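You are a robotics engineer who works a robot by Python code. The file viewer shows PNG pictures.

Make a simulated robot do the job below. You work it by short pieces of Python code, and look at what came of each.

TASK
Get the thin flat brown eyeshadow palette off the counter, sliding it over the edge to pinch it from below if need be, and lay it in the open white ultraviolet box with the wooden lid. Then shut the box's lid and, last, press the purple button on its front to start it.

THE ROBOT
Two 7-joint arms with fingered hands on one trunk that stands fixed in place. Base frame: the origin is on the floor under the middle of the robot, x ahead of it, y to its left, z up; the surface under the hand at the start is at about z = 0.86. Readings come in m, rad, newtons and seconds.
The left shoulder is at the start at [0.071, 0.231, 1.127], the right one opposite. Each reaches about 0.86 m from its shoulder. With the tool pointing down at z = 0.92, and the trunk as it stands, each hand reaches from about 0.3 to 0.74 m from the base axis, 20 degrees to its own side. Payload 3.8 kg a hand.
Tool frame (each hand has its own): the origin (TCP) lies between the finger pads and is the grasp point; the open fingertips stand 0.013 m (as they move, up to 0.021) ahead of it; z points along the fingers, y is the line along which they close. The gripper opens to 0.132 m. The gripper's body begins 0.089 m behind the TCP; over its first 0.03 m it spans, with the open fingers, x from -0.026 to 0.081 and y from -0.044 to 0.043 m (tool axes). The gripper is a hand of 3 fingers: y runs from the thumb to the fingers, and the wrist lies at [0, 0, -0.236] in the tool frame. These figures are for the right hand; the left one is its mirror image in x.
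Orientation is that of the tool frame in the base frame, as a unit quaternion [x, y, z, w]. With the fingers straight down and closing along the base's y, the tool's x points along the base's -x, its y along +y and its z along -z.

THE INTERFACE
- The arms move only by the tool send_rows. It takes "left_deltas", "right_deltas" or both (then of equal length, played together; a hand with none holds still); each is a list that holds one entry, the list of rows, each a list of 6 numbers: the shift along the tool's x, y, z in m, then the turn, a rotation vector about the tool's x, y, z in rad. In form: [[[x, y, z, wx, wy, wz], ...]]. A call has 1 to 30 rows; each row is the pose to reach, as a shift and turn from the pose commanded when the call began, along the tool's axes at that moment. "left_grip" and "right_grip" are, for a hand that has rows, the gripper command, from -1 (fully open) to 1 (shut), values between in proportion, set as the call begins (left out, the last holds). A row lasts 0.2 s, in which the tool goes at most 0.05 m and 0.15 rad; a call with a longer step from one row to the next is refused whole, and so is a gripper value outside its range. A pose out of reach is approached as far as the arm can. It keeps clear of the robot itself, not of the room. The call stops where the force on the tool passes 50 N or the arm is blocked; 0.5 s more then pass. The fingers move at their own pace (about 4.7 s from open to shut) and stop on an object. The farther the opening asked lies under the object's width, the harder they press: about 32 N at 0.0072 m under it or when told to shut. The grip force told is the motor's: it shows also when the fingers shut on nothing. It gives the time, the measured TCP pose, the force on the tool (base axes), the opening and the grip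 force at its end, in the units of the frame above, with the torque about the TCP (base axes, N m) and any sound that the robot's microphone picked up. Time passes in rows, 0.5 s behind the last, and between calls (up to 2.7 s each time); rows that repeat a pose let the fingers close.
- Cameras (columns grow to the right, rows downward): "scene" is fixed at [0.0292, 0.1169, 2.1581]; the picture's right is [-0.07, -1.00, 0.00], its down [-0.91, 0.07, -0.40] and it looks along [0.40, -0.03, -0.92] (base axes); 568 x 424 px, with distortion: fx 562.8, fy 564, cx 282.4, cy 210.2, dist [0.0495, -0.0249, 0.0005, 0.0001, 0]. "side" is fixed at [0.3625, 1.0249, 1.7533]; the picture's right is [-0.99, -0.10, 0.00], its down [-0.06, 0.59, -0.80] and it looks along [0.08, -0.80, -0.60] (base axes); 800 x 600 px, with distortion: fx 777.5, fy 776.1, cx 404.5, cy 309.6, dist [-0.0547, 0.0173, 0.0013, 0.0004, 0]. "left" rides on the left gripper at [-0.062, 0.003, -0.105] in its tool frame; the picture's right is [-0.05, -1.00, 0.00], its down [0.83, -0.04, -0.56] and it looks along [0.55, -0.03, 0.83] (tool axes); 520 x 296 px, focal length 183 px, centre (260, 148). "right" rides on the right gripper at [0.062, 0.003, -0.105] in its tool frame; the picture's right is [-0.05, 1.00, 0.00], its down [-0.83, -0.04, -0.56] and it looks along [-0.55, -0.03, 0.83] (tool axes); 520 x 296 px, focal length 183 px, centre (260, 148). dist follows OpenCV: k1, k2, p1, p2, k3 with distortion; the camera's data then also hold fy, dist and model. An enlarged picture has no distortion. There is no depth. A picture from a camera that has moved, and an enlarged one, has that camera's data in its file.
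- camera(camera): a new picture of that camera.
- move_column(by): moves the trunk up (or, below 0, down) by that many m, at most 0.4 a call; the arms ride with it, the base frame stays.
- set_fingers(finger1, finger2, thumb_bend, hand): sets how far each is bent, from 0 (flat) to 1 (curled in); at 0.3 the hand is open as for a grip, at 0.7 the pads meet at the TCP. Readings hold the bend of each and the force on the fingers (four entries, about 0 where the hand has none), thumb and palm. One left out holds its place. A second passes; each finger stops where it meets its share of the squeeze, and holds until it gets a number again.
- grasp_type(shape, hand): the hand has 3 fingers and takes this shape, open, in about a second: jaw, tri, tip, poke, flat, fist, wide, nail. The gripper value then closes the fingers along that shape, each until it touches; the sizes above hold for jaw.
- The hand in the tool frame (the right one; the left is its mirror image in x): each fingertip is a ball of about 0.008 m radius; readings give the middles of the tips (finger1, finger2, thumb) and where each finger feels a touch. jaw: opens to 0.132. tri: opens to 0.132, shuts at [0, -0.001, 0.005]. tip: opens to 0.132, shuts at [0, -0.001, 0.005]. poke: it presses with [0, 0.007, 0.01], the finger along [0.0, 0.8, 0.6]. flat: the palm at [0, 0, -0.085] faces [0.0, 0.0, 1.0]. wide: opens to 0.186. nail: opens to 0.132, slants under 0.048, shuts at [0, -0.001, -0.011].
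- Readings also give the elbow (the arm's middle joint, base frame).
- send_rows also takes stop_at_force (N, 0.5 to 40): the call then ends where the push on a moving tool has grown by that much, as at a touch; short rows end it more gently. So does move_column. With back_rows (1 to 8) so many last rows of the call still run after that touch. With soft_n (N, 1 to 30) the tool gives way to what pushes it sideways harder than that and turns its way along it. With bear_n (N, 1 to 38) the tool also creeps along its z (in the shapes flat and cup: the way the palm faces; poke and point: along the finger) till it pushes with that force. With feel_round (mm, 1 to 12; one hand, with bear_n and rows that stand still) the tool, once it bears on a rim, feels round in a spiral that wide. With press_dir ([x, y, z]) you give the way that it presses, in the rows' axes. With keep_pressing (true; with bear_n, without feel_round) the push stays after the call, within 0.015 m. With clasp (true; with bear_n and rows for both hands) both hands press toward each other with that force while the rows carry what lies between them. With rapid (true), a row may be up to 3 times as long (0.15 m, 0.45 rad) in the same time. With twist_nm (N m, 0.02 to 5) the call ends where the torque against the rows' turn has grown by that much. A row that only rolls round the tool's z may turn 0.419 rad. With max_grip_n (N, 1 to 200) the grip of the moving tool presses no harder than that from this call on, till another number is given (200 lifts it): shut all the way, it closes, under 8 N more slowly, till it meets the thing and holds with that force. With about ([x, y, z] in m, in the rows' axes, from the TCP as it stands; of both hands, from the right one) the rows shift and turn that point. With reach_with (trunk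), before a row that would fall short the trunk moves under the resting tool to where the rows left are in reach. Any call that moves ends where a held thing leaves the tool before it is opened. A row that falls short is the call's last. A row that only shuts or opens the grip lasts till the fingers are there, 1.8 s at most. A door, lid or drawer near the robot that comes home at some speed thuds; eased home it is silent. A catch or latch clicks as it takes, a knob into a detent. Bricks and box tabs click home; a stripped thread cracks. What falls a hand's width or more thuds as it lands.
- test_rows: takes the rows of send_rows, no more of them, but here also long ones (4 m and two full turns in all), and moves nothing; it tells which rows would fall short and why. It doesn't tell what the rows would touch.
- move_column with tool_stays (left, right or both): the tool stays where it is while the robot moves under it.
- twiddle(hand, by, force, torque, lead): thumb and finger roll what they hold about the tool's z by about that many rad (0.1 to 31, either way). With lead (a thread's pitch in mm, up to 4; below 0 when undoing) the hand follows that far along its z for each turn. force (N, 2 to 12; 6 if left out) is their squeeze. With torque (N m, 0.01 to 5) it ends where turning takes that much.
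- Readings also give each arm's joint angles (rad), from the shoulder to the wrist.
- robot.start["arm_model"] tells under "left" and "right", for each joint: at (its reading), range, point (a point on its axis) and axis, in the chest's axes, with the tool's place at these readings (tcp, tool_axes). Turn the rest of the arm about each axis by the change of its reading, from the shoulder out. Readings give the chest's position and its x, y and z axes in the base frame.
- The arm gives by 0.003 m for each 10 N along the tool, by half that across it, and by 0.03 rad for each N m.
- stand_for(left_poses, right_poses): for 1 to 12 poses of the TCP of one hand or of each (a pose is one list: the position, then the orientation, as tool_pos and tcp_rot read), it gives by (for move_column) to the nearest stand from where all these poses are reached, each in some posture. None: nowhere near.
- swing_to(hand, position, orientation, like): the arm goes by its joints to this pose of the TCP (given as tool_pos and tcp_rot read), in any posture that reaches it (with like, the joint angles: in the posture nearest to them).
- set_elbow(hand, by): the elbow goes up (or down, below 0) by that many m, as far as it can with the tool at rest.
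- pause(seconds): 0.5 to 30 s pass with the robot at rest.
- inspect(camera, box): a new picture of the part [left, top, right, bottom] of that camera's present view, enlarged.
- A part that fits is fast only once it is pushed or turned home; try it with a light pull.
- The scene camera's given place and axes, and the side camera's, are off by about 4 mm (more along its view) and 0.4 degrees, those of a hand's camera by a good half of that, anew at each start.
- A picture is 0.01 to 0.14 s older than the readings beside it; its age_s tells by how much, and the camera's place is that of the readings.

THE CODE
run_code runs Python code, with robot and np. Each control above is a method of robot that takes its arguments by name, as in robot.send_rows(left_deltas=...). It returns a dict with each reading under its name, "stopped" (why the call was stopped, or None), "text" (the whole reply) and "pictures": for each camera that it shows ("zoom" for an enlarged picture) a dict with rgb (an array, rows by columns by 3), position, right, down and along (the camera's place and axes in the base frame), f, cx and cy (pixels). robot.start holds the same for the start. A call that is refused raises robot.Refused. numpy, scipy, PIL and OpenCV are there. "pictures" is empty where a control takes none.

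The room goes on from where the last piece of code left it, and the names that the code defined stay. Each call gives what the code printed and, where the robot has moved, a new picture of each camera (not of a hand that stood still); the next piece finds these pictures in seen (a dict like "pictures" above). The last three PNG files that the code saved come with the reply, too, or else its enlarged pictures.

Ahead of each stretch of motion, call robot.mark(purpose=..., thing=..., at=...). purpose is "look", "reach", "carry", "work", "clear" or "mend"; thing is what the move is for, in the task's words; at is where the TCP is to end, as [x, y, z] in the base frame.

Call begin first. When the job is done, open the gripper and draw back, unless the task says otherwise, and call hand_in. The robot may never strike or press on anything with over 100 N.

Request:
begin()

```text
The code runs in /workdir/runs/start0.
t: 0.0
left_tool_pos: [0.2941, 0.2262, 1.231]
left_tcp_rot: [0.0, 1.0, -0.001, 0.0]
left_force: [0.5, 0.1, -1.0]
left_moment: [0.01, -0.02, 0.0]
left_width: 0.1316
left_grip_force: 0.0
left_shape: jaw
left_bend: [0.3, 0.3, 0.3]
left_finger forces: [0.1, 0.1, 0.1, 0.0, 0.0, 0.0]
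left_fingertips: [[-0.0118, 0.0745, 0.0051], [0.0119, 0.0743, 0.0053], [-0.0001, -0.0746, 0.0036]]
left_joint angles: [2.934, 1.491, -1.531, 1.909, -0.651, 2.011, -0.356]
left_elbow: [0.1871, 0.4624, 1.32]
right_tool_pos: [0.4362, -0.0516, 1.2317]
right_tcp_rot: [0.0, 1.0, 0.0, -0.001]
right_force: [-0.2, 0.0, -0.3]
right_moment: [0.03, 0.03, -0.05]
right_width: 0.1318
right_grip_force: 0.1
right_shape: jaw
right_bend: [0.3, 0.3, 0.3]
right_finger forces: [0.0, 0.1, 0.1, 0.0, 0.1, 0.0]
right_fingertips: [[0.0116, 0.0736, 0.0049], [-0.0126, 0.0746, 0.0052], [0.0001, -0.0745, 0.0042]]
right_joint angles: [2.608, 0.824, -1.283, 1.285, 2.171, -2.011, -0.363]
right_elbow: [0.3187, -0.288, 1.3268]
trunk travel left (down, up): [-0.401, 0.081]
chest position: [0.033, 0.0015, 1.1015]
chest axes: [[0.9156, 0.0, -0.4021], [0.0, 1.0, 0.0], [0.4021, 0.0, 0.9156]]
at 0 s; pictures: scene, right, left, side
```

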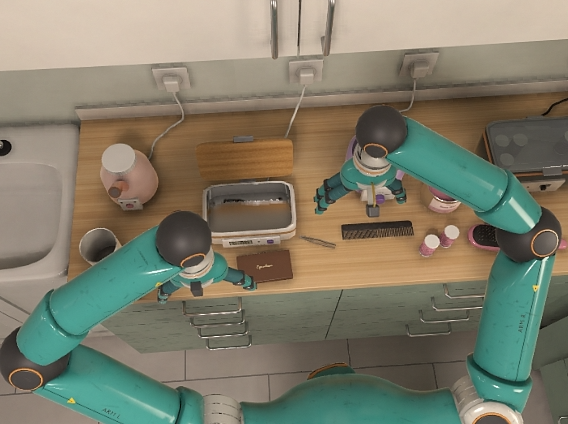

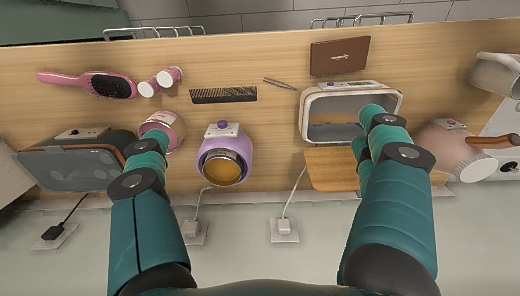

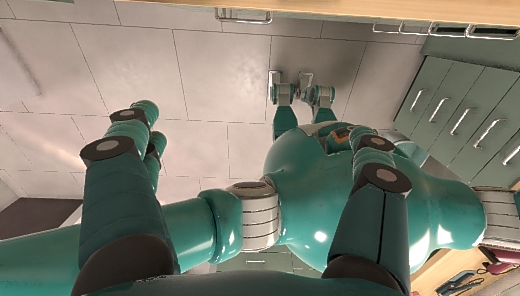

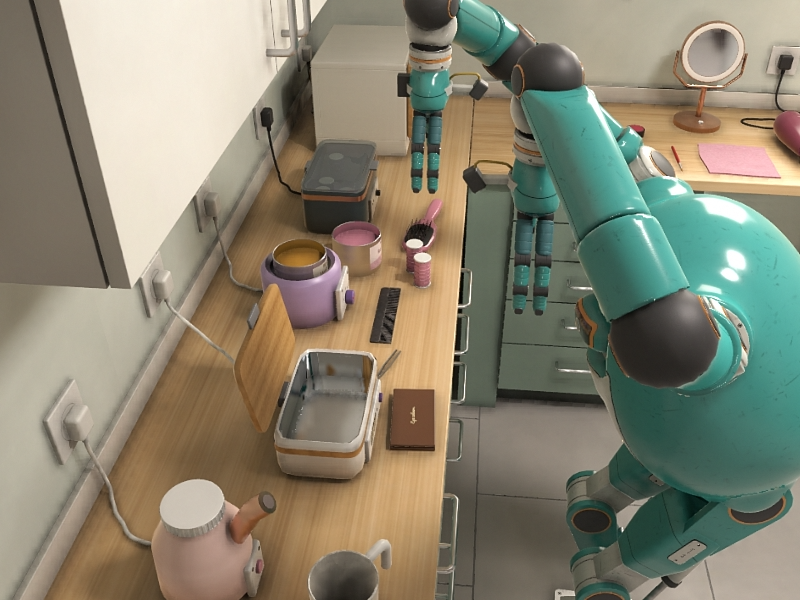

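```python
import numpy as np, pprint
from PIL import Image
print(robot.start.keys())
pprint.pprint(robot.start['arm_model'])
for k,v in robot.start['pictures'].items():
    print(k,{a:(b if a!='rgb' else b.shape) for a,b in v.items()})
z1=robot.inspect(camera='scene',box=[180,120,340,300])
z2=robot.inspect(camera='side',box=[220,270,480,500])
z3=robot.inspect(camera='right',box=[280,10,420,200])
for z in (z1,z2,z3):
    v=z['pictures']['zoom'];print({a:(b if a!='rgb' else b.shape) for a,b in v.items()})
```

```text
dict_keys(['stopped', 'text', 't', 'left_tool_pos', 'left_tcp_rot', 'left_force', 'left_moment', 'left_width', 'left_grip_force', 'left_shape', 'left_bend', 'left_finger forces', 'left_fingertips', 'left_joint angles', 'left_elbow', 'right_tool_pos', 'right_tcp_rot', 'right_force', 'right_moment', 'right_width', 'right_grip_force', 'right_shape', 'right_bend', 'right_finger forces', 'right_fingertips', 'right_joint angles', 'right_elbow', 'trunk travel left (down, up)', 'chest position', 'chest axes', 'pictures', 'arm_model'])
{'left': {'at': [2.93477,
                 1.49103,
                 -1.53118,
                 1.90904,
                 -0.65066,
                 2.00992,
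                 -0.35622],
          'axis': [[0.0, -0.9553, -0.2955],
                   [-0.9787, -0.0607, 0.1962],
                   [-0.0761, -0.7801, -0.621],
                   [0.9855, 0.036, -0.166],
                   [-0.1179, 0.8481, -0.5166],
                   [0.8581, 0.3489, 0.3768],
                   [-0.4022, 0.0004, 0.9156]],
          'point': [[0.02, 0.1739, 0.0],
                    [0.0242, 0.231, 0.0386],
                    [0.0316, 0.3064, 0.0986],
                    [0.0532, 0.464, 0.2614],
                    [0.0681, 0.3989, 0.3355],
                    [0.0919, 0.2273, 0.44],
                    [0.1141, 0.2272, 0.3897]],
          'range': [[-1.15192, 2.96706],
                    [-0.40143, 2.56563],
                    [-2.56563, 2.56563],
                    [0.03491, 2.51327],
                    [-2.86234, 2.86234],
                    [-2.00713, 2.00713],
                    [-3.00197, 3.00197]],
          'slides': [False, False, False, False, False, False, False],
          'tcp': [0.187, 0.2272, 0.2236],
          'tool_axes': [[-0.9156, -0.0002, -0.4022],
                        [0.0, 1.0, -0.0005],
                        [0.4022, -0.0004, -0.9156]]},
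 'right': {'at': [2.60805,
                  0.82414,
                  -1.28247,
                  1.28456,
                  2.17119,
                  -2.0101,
                  -0.36303],
           'axis': [[0.0, -0.9553, 0.2955],
                    [0.861, -0.1503, -0.4859],
                    [0.4403, -0.2578, 0.86],
                    [-0.8978, -0.1273, 0.4215],
                    [0.1235, 0.846, 0.5186],
                    [0.856, -0.3553, 0.3757],
                    [0.4019, 0.0, -0.9157]],
           'point': [[0.02, -0.1739, 0.0],
                     [0.0304, -0.2317, 0.0363],
                     [0.073, -0.2566, 0.1194],
                     [0.1723, -0.2865, 0.322],
                     [0.1966, -0.2212, 0.3934],
                     [0.2216, -0.05, 0.4984],
                     [0.2437, -0.05, 0.448]],
           'range': [[-1.15192, 2.96706],
                     [-0.40143, 2.56563],
                     [-2.56563, 2.56563],
                     [0.03491, 2.51327],
                     [-2.86234, 2.86234],
                     [-2.00713, 2.00713],
                     [-3.00197, 3.00197]],
           'slides': [False, False, False, False, False, False, False],
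           'tcp': [0.3166, -0.05, 0.282],
           'tool_axes': [[-0.9157, 0.0001, -0.4019],
                         [0.0001, 1.0, 0.0001],
                         [0.4019, 0.0, -0.9157]]}}
scene {'position': array([0.0292, 0.1169, 2.1581]), 'right': array([-0.071 , -0.9975,  0.    ]), 'down': array([-0.9145,  0.0651, -0.3993]), 'along': array([ 0.3983, -0.0284, -0.9168]), 'f': 562.8, 'cx': 282.4, 'cy': 210.2, 'fy': 564.0, 'dist': array([ 0.0495, -0.0249,  0.0005,  0.0001,  0.    ]), 'model': 'radial', 'age_s': 0.039, 'rgb': (424, 568, 3)}
right {'position': array([ 0.3764, -0.0472,  1.3372]), 'right': array([ 5.300e-02,  9.985e-01, -2.000e-04]), 'down': array([ 0.8304, -0.0441,  0.5555]), 'along': array([ 0.5547, -0.0296, -0.8315]), 'f': 183.4, 'cx': 260.0, 'cy': 148.0, 'age_s': 0.022, 'rgb': (296, 520, 3)}
left {'position': array([0.3568, 0.2299, 1.3363]), 'right': array([ 0.0525, -0.9986,  0.0014]), 'down': array([-0.8307, -0.0429,  0.555 ]), 'along': array([-0.5542, -0.0303, -0.8318]), 'f': 183.4, 'cx': 260.0, 'cy': 148.0, 'age_s': 0.03, 'rgb': (296, 520, 3)}
side {'position': array([0.3625, 1.0249, 1.7533]), 'right': array([-0.995 , -0.1004,  0.    ]), 'down': array([-0.0599,  0.5936, -0.8025]), 'along': array([ 0.0805, -0.7984, -0.5967]), 'f': 777.5, 'cx': 404.5, 'cy': 309.6, 'fy': 776.1, 'dist': array([-0.0547,  0.0173,  0.0013,  0.0004,  0.    ]), 'model': 'radial', 'age_s': 0.054, 'rgb': (600, 800, 3)}
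{'position': array([0.0292, 0.1169, 2.1581]), 'right': array([-0.071 , -0.9975,  0.    ]), 'down': array([-0.9145,  0.0651, -0.3993]), 'along': array([ 0.3983, -0.0284, -0.9168]), 'f': 1321.5, 'cx': 336.4, 'cy': 211.0, 'age_s': 0.039, 'rgb': (421, 568, 3)}
{'position': array([0.3625, 1.0249, 1.7533]), 'right': array([-0.995 , -0.1004,  0.    ]), 'down': array([-0.0599,  0.5936, -0.8025]), 'along': array([ 0.0805, -0.7984, -0.5967]), 'f': 2019.8, 'cx': 542.6, 'cy': 103.5, 'age_s': 0.054, 'rgb': (602, 800, 3)}
{'position': array([ 0.3764, -0.0472,  1.3372]), 'right': array([ 5.300e-02,  9.985e-01, -2.000e-04]), 'down': array([ 0.8304, -0.0441,  0.5555]), 'along': array([ 0.5547, -0.0296, -0.8315]), 'f': 285.7, 'cx': 119.8, 'cy': 215.0, 'age_s': 0.022, 'rgb': (296, 520, 3)}
at 0 s; pictures: 002_zoom.png, 003_zoom.png, 004_zoom.png
```

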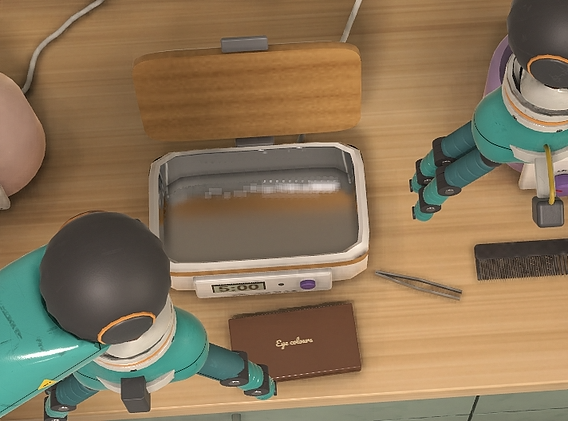

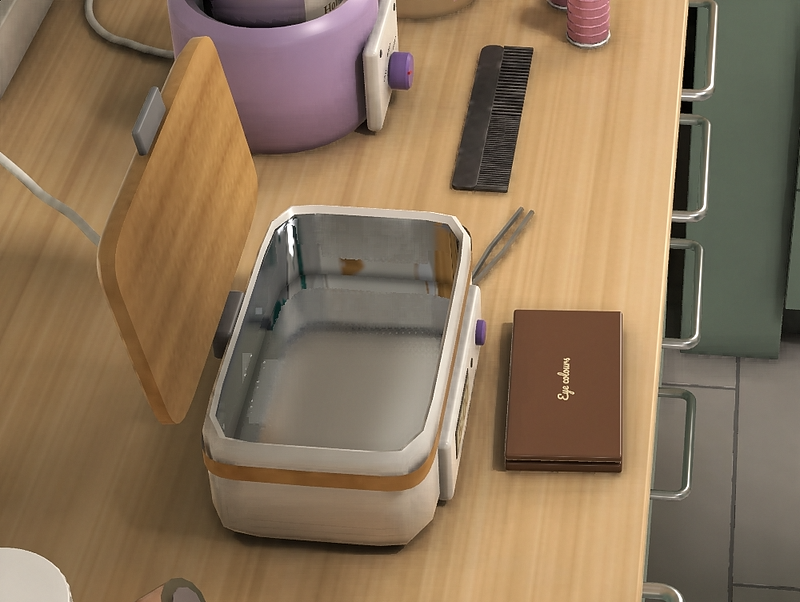

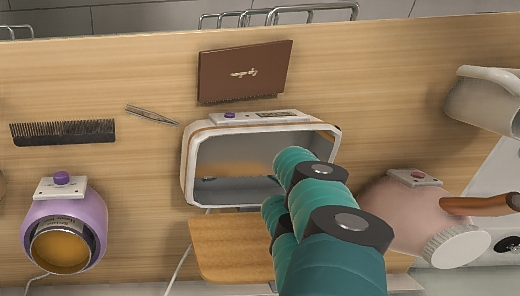

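```python
import cv2
def ray(c,u,v):
    if 'dist' in c:
        K=np.array([[c['f'],0,c['cx']],[0,c.get('fy',c['f']),c['cy']],[0,0,1]])
        x,y=cv2.undistortPoints(np.array([[[u,v]]],float),K,np.array(c['dist'],float))[0,0]
    else:
        x=(u-c['cx'])/c['f'];y=(v-c['cy'])/c['f']
    d=np.array(c['along'])+x*np.array(c['right'])+y*np.array(c['down'])
    return np.array(c['position']),d/np.linalg.norm(d)
def atz(c,u,v,z):
    o,d=ray(c,u,v);return o+d*(z-o[2])/d[2]
def tri(*obs):
    A=np.zeros((3,3));b=np.zeros(3);R=[]
    for c,u,v in obs:
        o,d=ray(c,u,v);M=np.eye(3)-np.outer(d,d);A+=M;b+=M@o;R.append((o,M))
    p=np.linalg.solve(A,b)
    return p,[round(float(np.linalg.norm(M@(p-o))),4) for o,M in R]
def proj(c,p):
    q=np.array(p)-c['position'];x=q@c['right']/(q@c['along']);y=q@c['down']/(q@c['along'])
    if 'dist' in c:
        k1,k2,p1,p2,k3=c['dist'];r2=x*x+y*y;s=1+k1*r2+k2*r2*r2
        x,y=x*s+2*p1*x*y+p2*(r2+2*x*x),y*s+p1*(r2+2*y*y)+2*p2*x*y
    return np.array([c['cx']+c['f']*x,c['cy']+c.get('fy',c['f'])*y])
def zoom(cam,box,name=None,s=1):
    v=robot.inspect(camera=cam,box=box)['pictures']['zoom']
    if name:
        im=Image.fromarray(v['rgb'])
        if s!=1: im=im.resize((im.width*s,im.height*s),Image.LANCZOS)
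        im.save(name)
    return v
np.set_printoptions(precision=4,suppress=True)
Z1,Z2,Z3=[z['pictures']['zoom'] for z in (z1,z2,z3)]
A=zoom('scene',[210,222,310,297],'a.png',2)
B=zoom('side',[345,370,479,470],'b.png')
C=zoom('right',[295,28,405,98],'c.png',2)
```

```text
at 0 s; pictures: a.png, b.png, c.png
```

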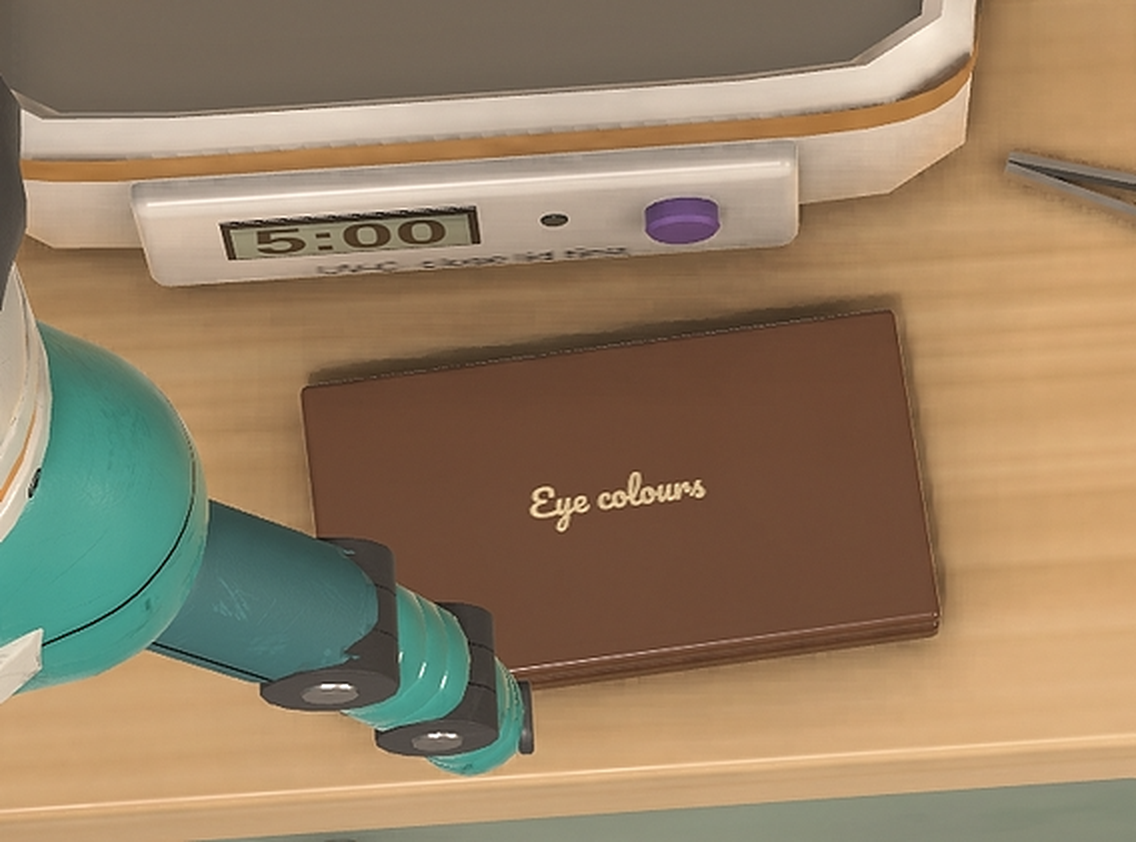

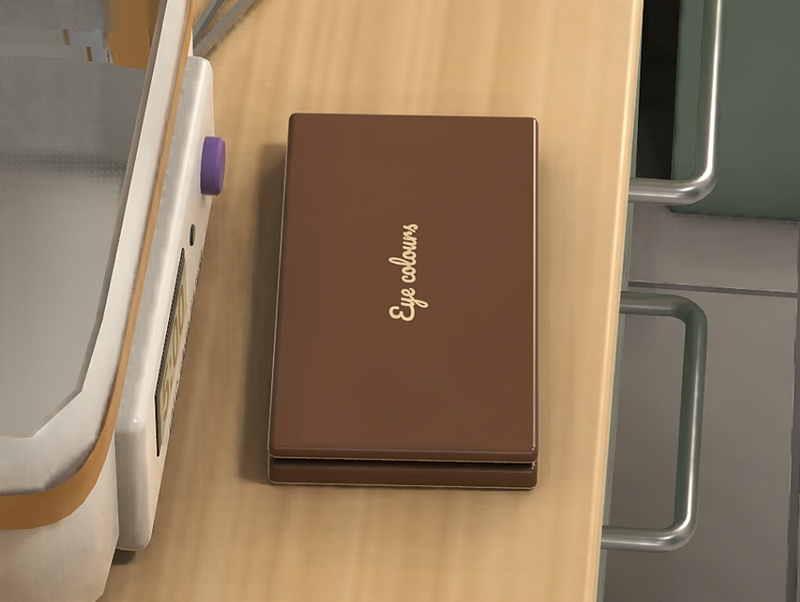

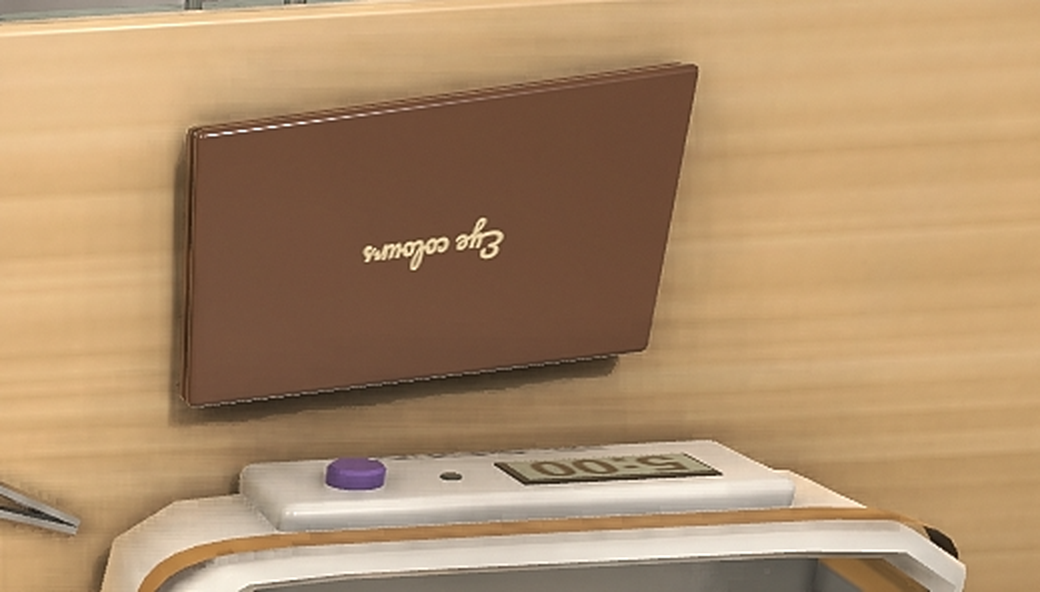

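```python
def h(u): return (u+0.5)/2-0.5
pts={
'far-right top':[(A,h(893),h(310)),(B,290,113),(C,h(189),h(406))],
'far-left top':[(A,h(302),h(387)),(B,269,448),(C,h(649),h(350))],
'near-right top':[(A,h(938),h(612)),(B,537,118),(C,h(196),h(137))],
'near-left top':[(B,536,451),(C,h(698),h(67))],
'near-right bot':[(A,h(938),h(635)),(C,h(187),h(127))],
'btn':[(A,h(682),h(228)),(B,221,166),(C,h(356),h(467))],
'led':[(A,h(553),h(219)),(B,192,235),(C,h(451),h(476))],
}
for k,o in pts.items(): print(k,*tri(*o))
for z in (0.855,0.86):
  print('bot B',atz(B,270,484,z),atz(B,536,489,z))
  print('edge',atz(A,h(0),h(812),z),atz(A,h(1135),h(738),z),atz(B,640,0,z),atz(B,592,600,z),atz(C,0,h(34),z),atz(C,h(600),h(2),z))
D=zoom('scene',[185,125,315,250],'a.png',2)
E=zoom('side',[225,275,400,485],'b.png',2)
F=zoom('right',[290,70,410,200],'c.png',3)
```

```text
far-right top [0.481  0.0693 0.8745] [0.0016, 0.0041, 0.0025]
far-left top [0.4726 0.1961 0.8741] [0.0017, 0.0044, 0.0028]
near-right top [0.4132 0.0647 0.8744] [0.0018, 0.0051, 0.0033]
near-left top [0.4037 0.1909 0.8736] [0.004, 0.004]
near-right bot [0.4147 0.0648 0.8605] [0.0006, 0.0006]
btn [0.4952 0.1129 0.8937] [0.002, 0.0046, 0.0026]
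led [0.4994 0.1399 0.8934] [0.002, 0.0043, 0.0024]
bot B [0.4688 0.1922 0.855 ] [0.3996 0.187  0.855 ]
edge [0.3914 0.2641 0.855 ] [0.3904 0.0244 0.855 ] [ 0.3825 -0.0093  0.855 ] [0.3828 0.2234 0.855 ] [0.3917 0.0154 0.855 ] [0.3929 0.171  0.855 ]
bot B [0.4682 0.1968 0.86  ] [0.3993 0.1916 0.86  ]
edge [0.39   0.2635 0.86  ] [0.389  0.0248 0.86  ] [ 0.3824 -0.0035  0.86  ] [0.3826 0.2279 0.86  ] [0.3915 0.0148 0.86  ] [0.3927 0.1687 0.86  ]
at 0 s; pictures: a.png, b.png, c.png
```

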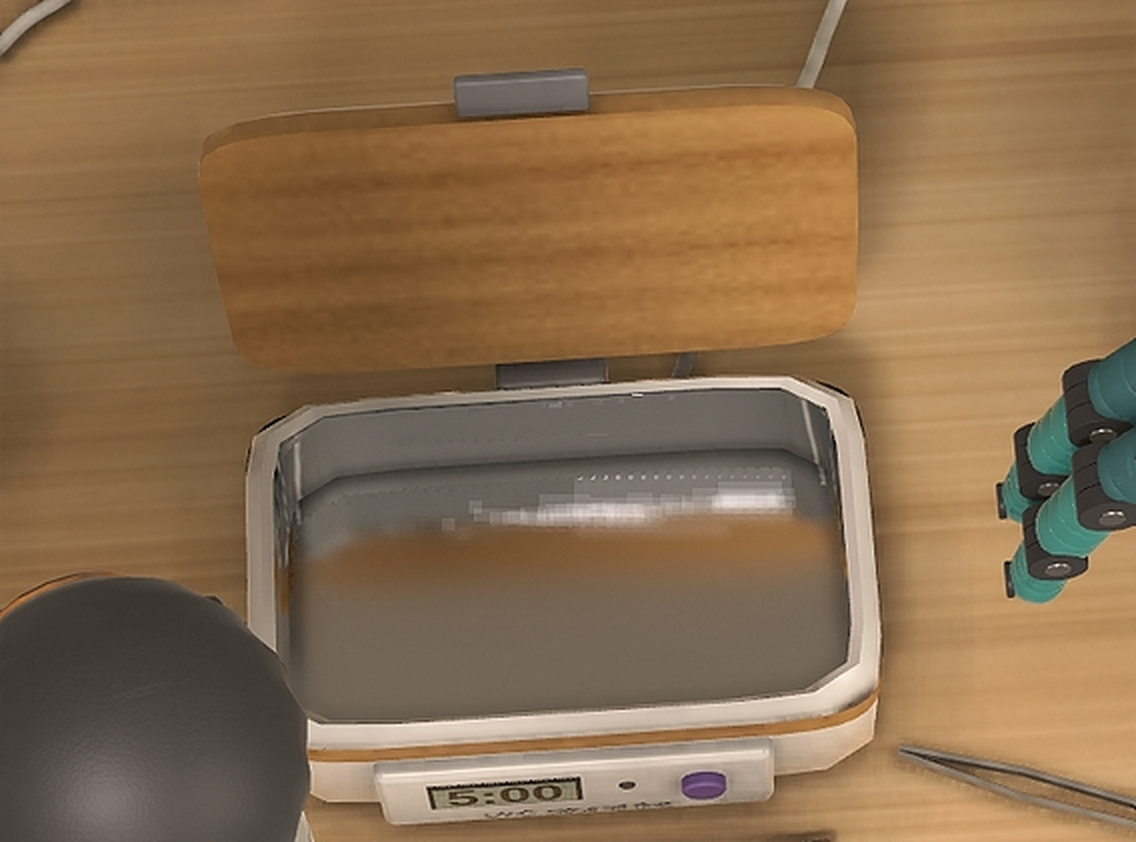

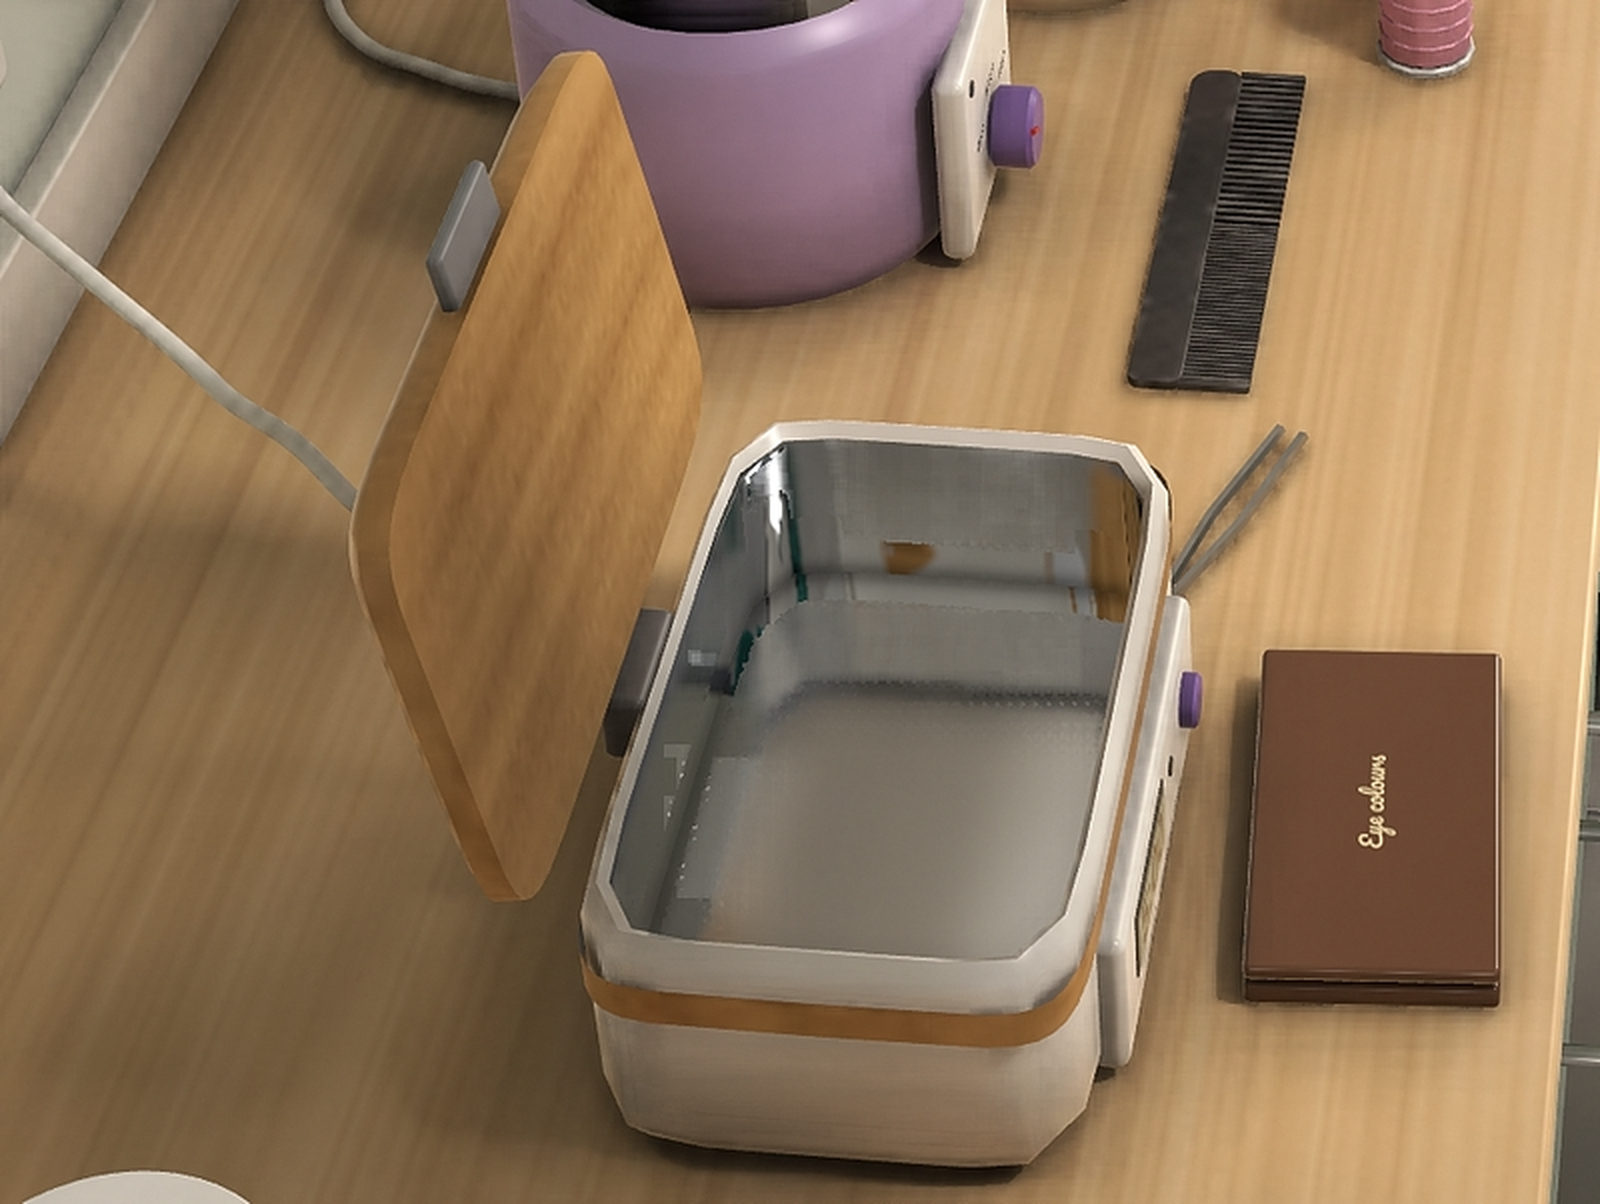

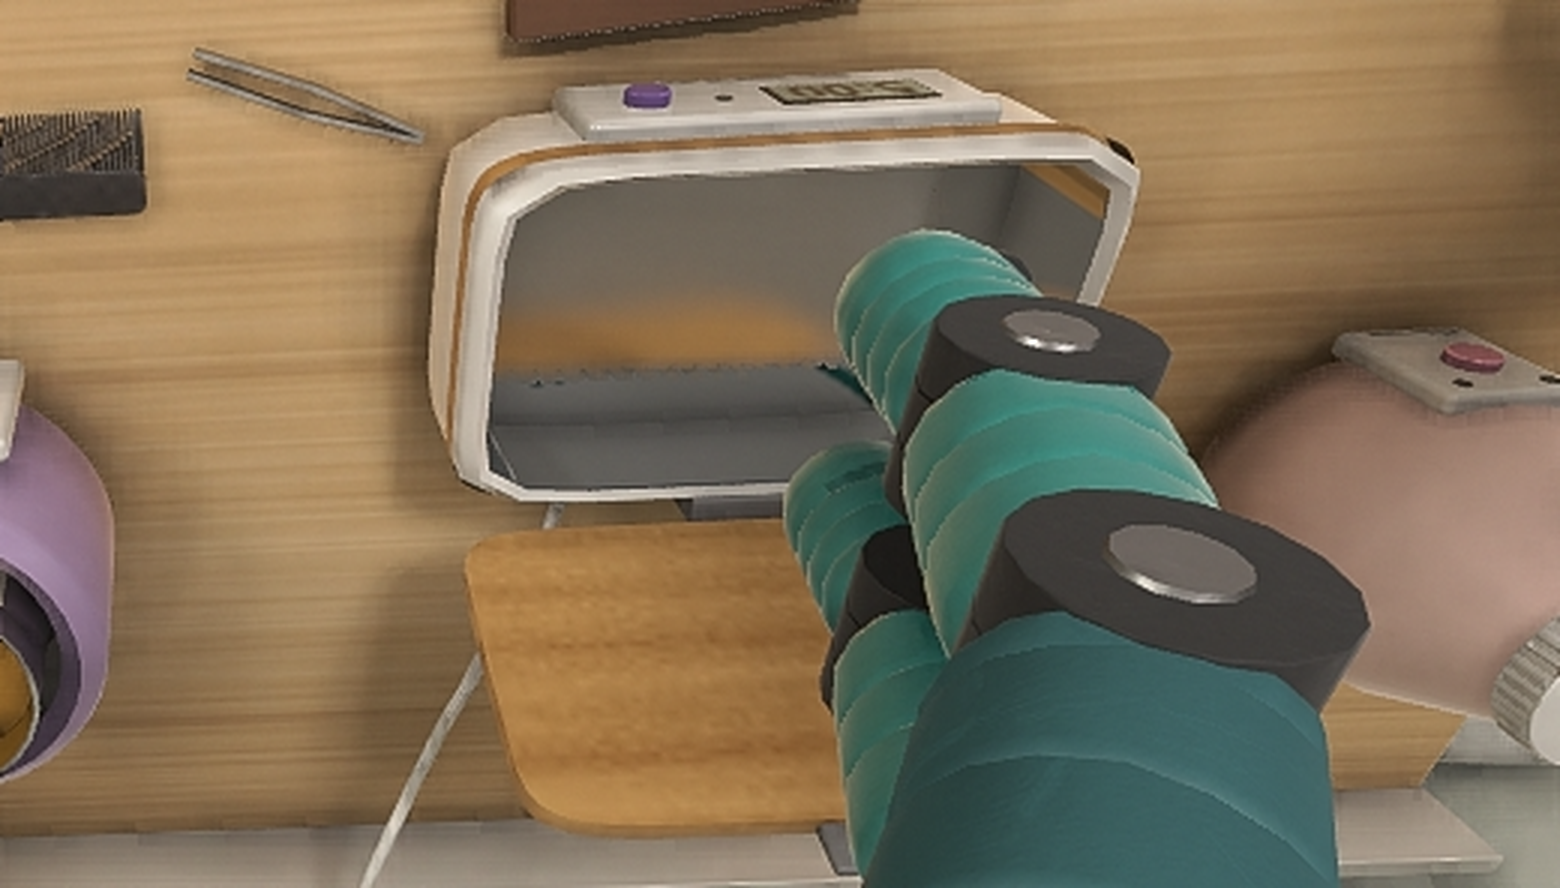

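```python
def t3(u): return (u+0.5)/3-0.5
def o2(c,u,v): return (c,h(u),h(v))
def o3(c,u,v): return (c,t3(u),t3(v))
pts={
'back-right':[o2(D,785,390),o2(E,742,473),o3(F,525,487)],
'right-back':[o2(D,830,408),o2(E,783,442),o3(F,490,468)],
'right-front':[o2(D,848,662),o2(E,1118,463),o3(F,515,220)],
'front-right':[o2(D,805,690),o2(E,1143,497),o3(F,565,188)],
'front-left':[o2(D,332,722),o2(E,1064,915),o3(F,1080,160)],
'left-front':[o2(E,1018,957),o3(F,1110,188)],
'left-back':[o2(D,278,450),o2(E,632,928)],
'back-left':[o2(D,313,423),o2(E,609,882)],
'tab top left':[o2(D,456,82),o2(E,440,265)],
'tab top right':[o2(D,587,75),o2(E,482,163)],
'tab base left':[o2(D,458,115),o2(E,458,310)],
'tab base right':[o2(D,588,108),o2(E,501,208)],
'hinge blk right':[o2(D,605,362),o2(E,671,611)],
'hinge blk left':[o2(D,497,368),o2(E,636,711)],
'panel top right':[o2(D,772,742),o2(E,1187,598),o3(F,587,130)],
'panel top left':[o2(D,378,772),o2(E,1120,950),o3(F,998,112)],
}
for k,o in pts.items(): print(k,*tri(*o), tri(*o[:2])[0], tri(o[0],o[-1])[0])
G=zoom('side',[228,275,330,440],'b.png',2)
H=zoom('side',[380,380,520,600],'a.png',1)
```

```text
back-right [0.6299 0.0748 0.9346] [0.0025, 0.0035, 0.001] [0.6294 0.075  0.9344] [0.6323 0.0748 0.9337]
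right-back [0.6209 0.0601 0.935 ] [0.0031, 0.0036, 0.0007] [0.6209 0.0595 0.934 ] [0.6214 0.0596 0.9377]
right-front [0.5238 0.0604 0.9352] [0.0019, 0.0041, 0.0022] [0.5227 0.0608 0.9352] [0.526  0.0602 0.9352]
front-right [0.5141 0.0757 0.9357] [0.002, 0.0037, 0.0018] [0.5131 0.0764 0.9363] [0.5167 0.0758 0.9341]
front-left [0.5133 0.2395 0.9357] [0.0025, 0.0047, 0.0021] [0.5121 0.2399 0.9361] [0.5156 0.2393 0.936 ]
left-front [0.5222 0.2536 0.9336] [0.0037, 0.0037] [0.5222 0.2536 0.9336] [0.5222 0.2536 0.9336]
left-back [0.6188 0.2562 0.9361] [0.002, 0.002] [0.6188 0.2562 0.9361] [0.6188 0.2562 0.9361]
back-left [0.6275 0.2433 0.9386] [0.0019, 0.0019] [0.6275 0.2433 0.9386] [0.6275 0.2433 0.9386]
tab top left [0.6724 0.179  1.0863] [0.0038, 0.0038] [0.6724 0.179  1.0863] [0.6724 0.179  1.0863]
tab top right [0.6724 0.1364 1.0864] [0.0035, 0.0035] [0.6724 0.1364 1.0864] [0.6724 0.1364 1.0864]
tab base left [0.6689 0.1796 1.0724] [0.0033, 0.0033] [0.6689 0.1796 1.0724] [0.6689 0.1796 1.0724]
tab base right [0.6686 0.1369 1.0725] [0.0031, 0.0031] [0.6686 0.1369 1.0725] [0.6686 0.1369 1.0725]
hinge blk right [0.6384 0.1391 0.9402] [0.0064, 0.0064] [0.6384 0.1391 0.9402] [0.6384 0.1391 0.9402]
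hinge blk left [0.6395 0.1777 0.9388] [0.0064, 0.0064] [0.6395 0.1777 0.9388] [0.6395 0.1777 0.9388]
panel top right [0.5028 0.0883 0.911 ] [0.0043, 0.0063, 0.0021] [0.5016 0.0891 0.9118] [0.5058 0.0878 0.912 ]
panel top left [0.5032 0.2256 0.9098] [0.0031, 0.0062, 0.0034] [0.501  0.2269 0.9116] [0.5074 0.2265 0.9071]
at 0 s; pictures: b.png, a.png
```

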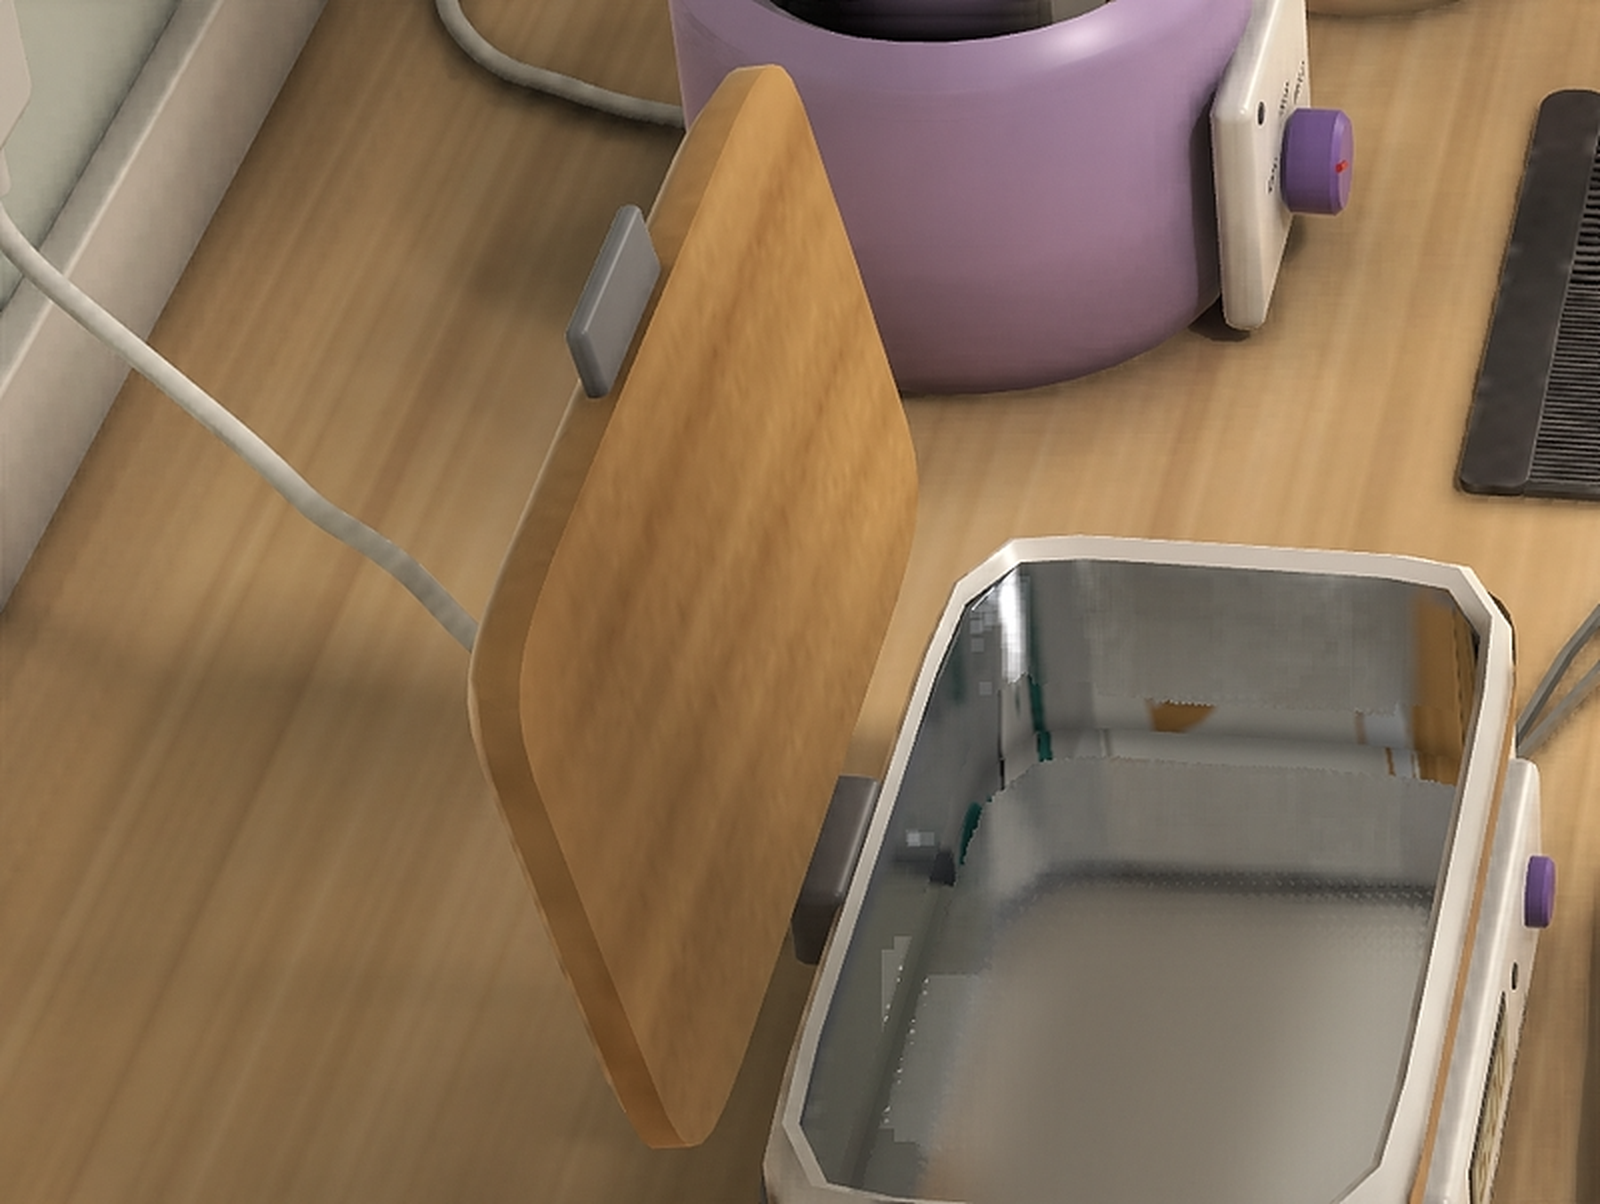

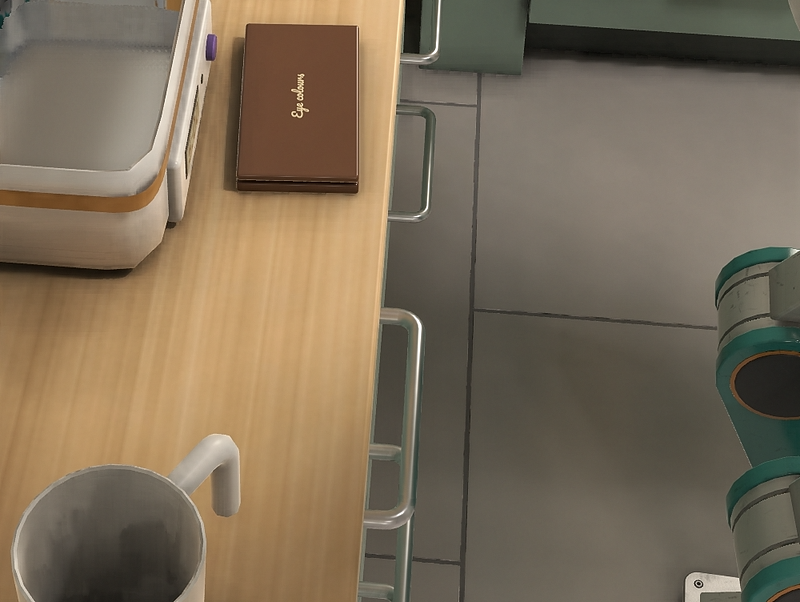

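```python
I1=zoom('scene',[305,150,415,230],'a.png',2)
I2=zoom('side',[450,120,620,325],'b.png',1)
I3=zoom('right',[80,80,460,296],'c.png',3)
```

```text
at 0 s; pictures: a.png, b.png, c.png
```

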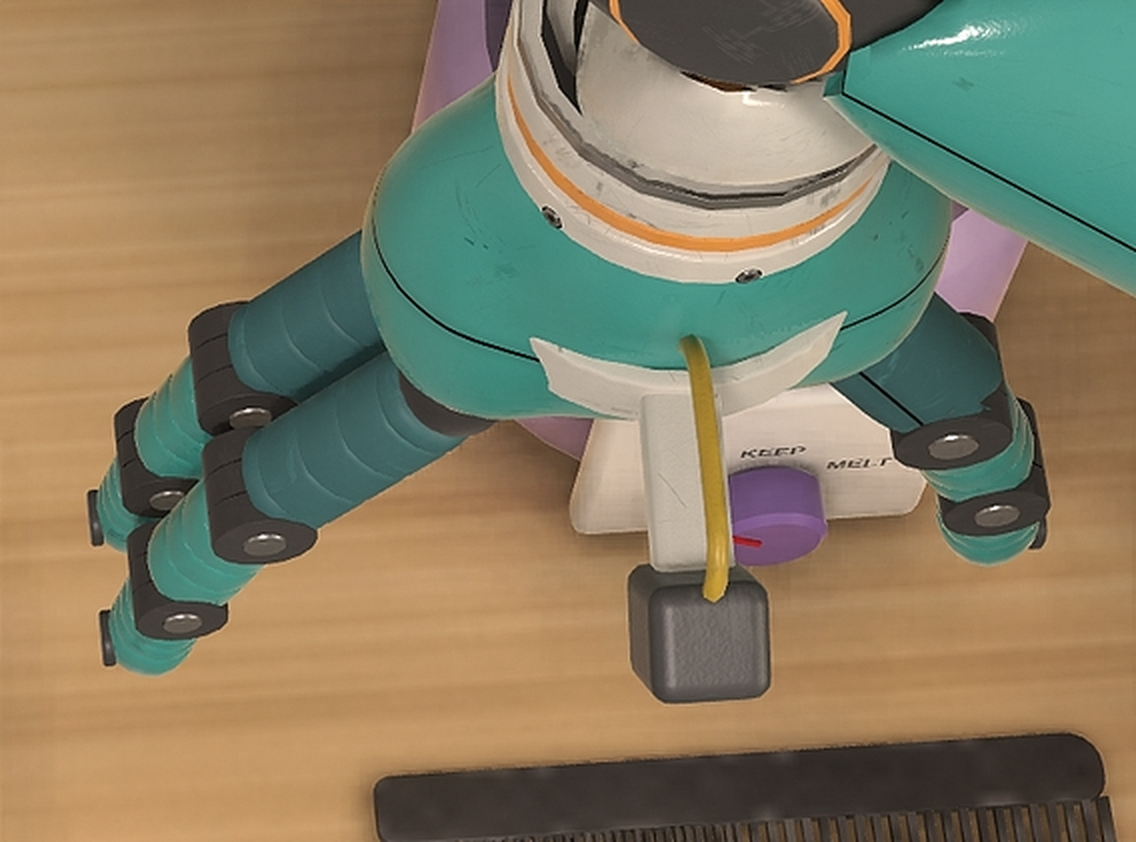

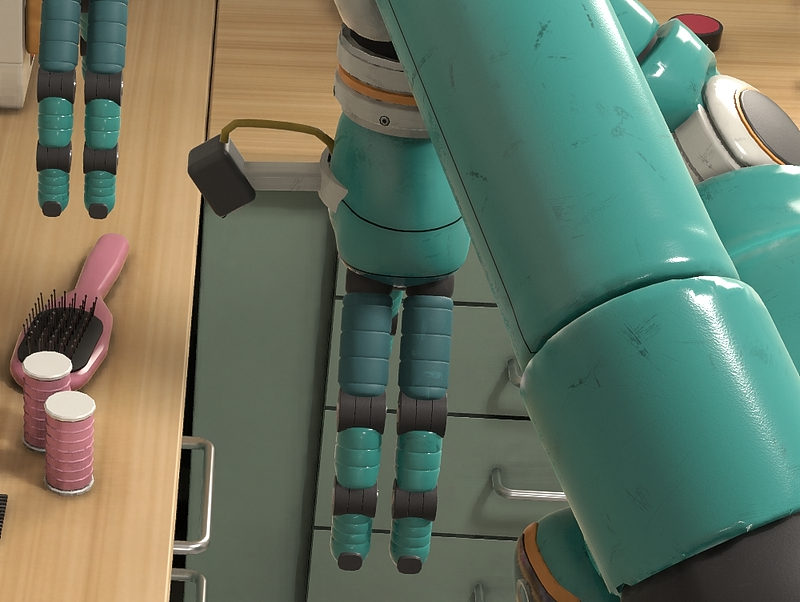

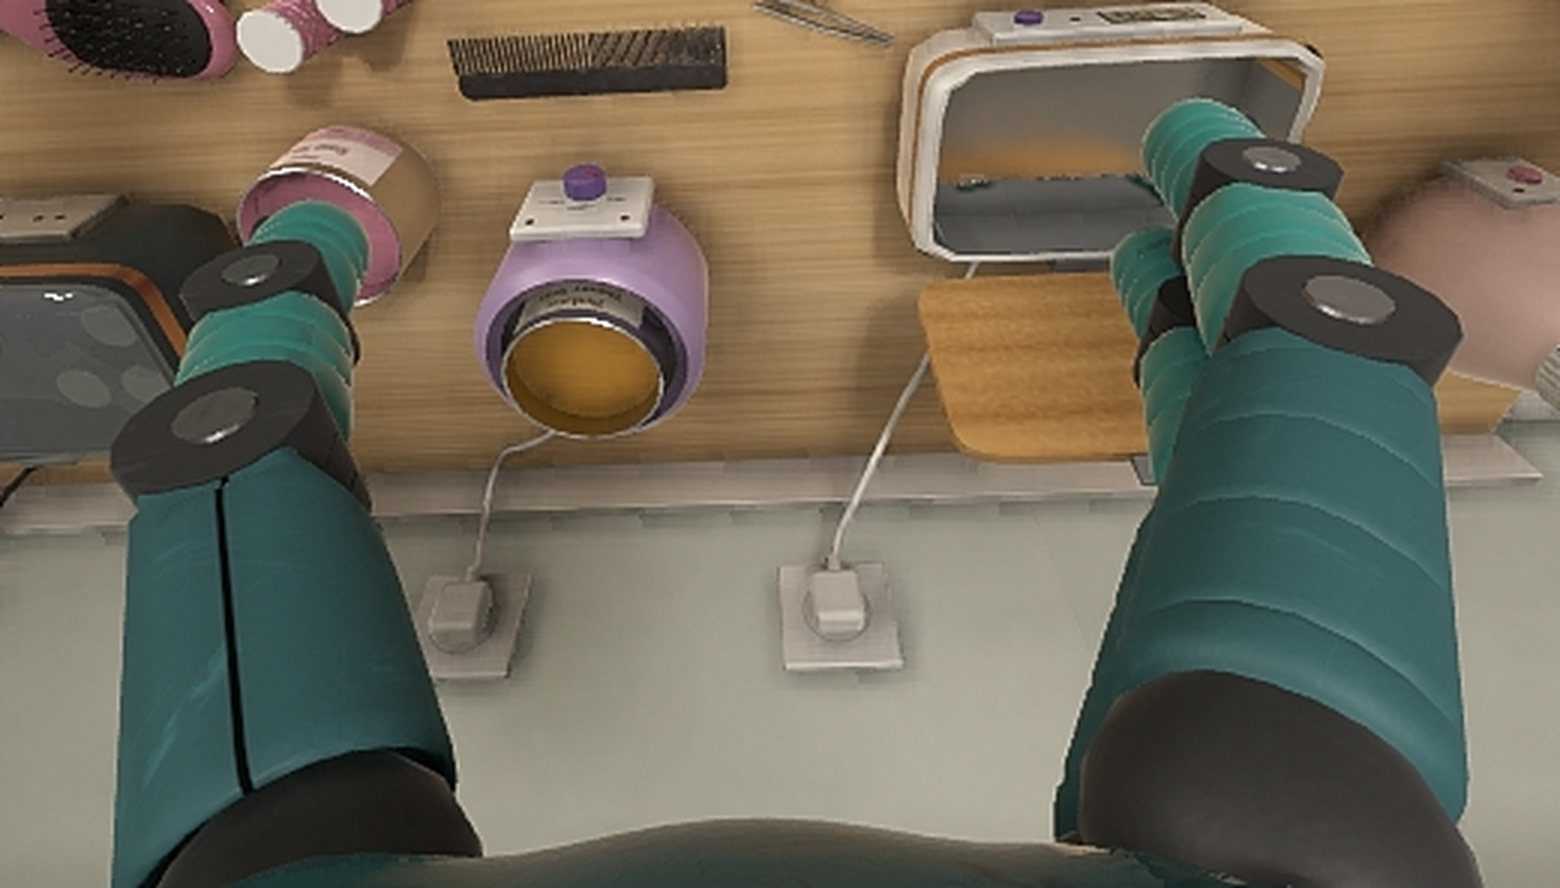

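```python
from scipy.spatial.transform import Rotation as Rot, Slerp
S=dict(robot.start)
def pose(hand,s=None):
    s=s or S
    return np.array(s[hand+'_tool_pos']),Rot.from_quat(s[hand+'_tcp_rot'])
p,R=pose('right')
for k,o in {'f pip':[o2(I1,264,544),o3(I3,1349,298)],'f dip':[o2(I1,182,623),o3(I3,1272,158)],'t pip':[o2(I1,953,446),o3(I3,214,415)],'t dip':[o2(I1,997,515),o3(I3,248,269)]}.items():
    q,e=tri(*o);print(k,R.inv().apply(q-p),e)
def rows_for(hand,poses,base=None):
    p0,R0=base or pose(hand)
    return [[list(map(float,np.r_[R0.inv().apply(np.array(p)-p0),(R0.inv()*R).as_rotvec()])) for p,R in poses]]
DOWN=Rot.from_quat([0,1,0,0])
def Rz(d): return Rot.from_euler('z',d,degrees=True)
def Ry(d): return Rot.from_euler('y',d,degrees=True)
def Rx(d): return Rot.from_euler('x',d,degrees=True)
r=robot.test_rows(right_deltas=rows_for('right',[([0.4426,0.13,0.95],Rz(4)*DOWN),([0.4426,0.13,0.875],Rz(4)*DOWN),([0.4426,0.13,0.98],DOWN),([0.571,0.157,0.98],DOWN),([0.571,0.157,0.89],DOWN)]))
print(r['text'])
print(robot.stand_for(right_poses=[[0.4426,0.13,0.875,0,1,0,0],[0.571,0.157,0.98,0,1,0,0],[0.571,0.157,0.885,0,1,0,0]])['text'])
for s in (1,-1):
    r=robot.test_rows(left_deltas=rows_for('left',[([0.37,0.18,1.1],Rz(s*90)*DOWN),([0.4426,0.13,0.95],Rz(s*179)*DOWN),([0.4426,0.13,0.875],Rz(s*179)*DOWN),([0.4426,0.13,0.98],Rz(s*179)*DOWN),([0.571,0.157,0.98],Rz(s*179)*DOWN),([0.571,0.157,0.89],Rz(s*179)*DOWN)]))
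    print(s,r['text'])
print(r.keys())
```

```text
f pip [ 0.0167  0.0583 -0.0487] [0.0005, 0.0005]
f dip [ 0.0161  0.0697 -0.0174] [0.0002, 0.0002]
t pip [ 0.0027 -0.0597 -0.0418] [0.0006, 0.0006]
t dip [ 0.0017 -0.0741 -0.0087] [0.0001, 0.0001]
right hand would fall short: row 4, 5 (row 4: the arm is stretched; short by 0.015 m and 0.0 rad; the last pose is in reach with the trunk moved by -0.05 m; with reach_with the robot looks for a place from which the rows are in reach)
right fingertips at the last pose, as now bent (base frame): [[0.56, 0.233, 0.886], [0.584, 0.233, 0.886], [0.572, 0.084, 0.887]]
by: None
1 every row is in reach
left fingertips at the last pose, as now bent (base frame): [[0.558, 0.085, 0.885], [0.582, 0.084, 0.885], [0.573, 0.234, 0.886]]
-1 left hand would fall short: row 2, 3, 4, 5, 6 (row 2: joint 6, 7 at its end (1 is at the shoulder); short by 0.03 m and 0.279 rad; another posture of the arm reaches the last pose; with reach_with the robot looks for a place from which the rows are in reach)
left fingertips at the last pose, as now bent (base frame): [[0.561, 0.084, 0.885], [0.585, 0.085, 0.885], [0.57, 0.234, 0.886]]
dict_keys(['stopped', 'text', 'left hand would fall short', 'left fingertips at the last pose, as now bent (base frame)', 'pictures'])
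at 0 s; pictures: scene, side
```

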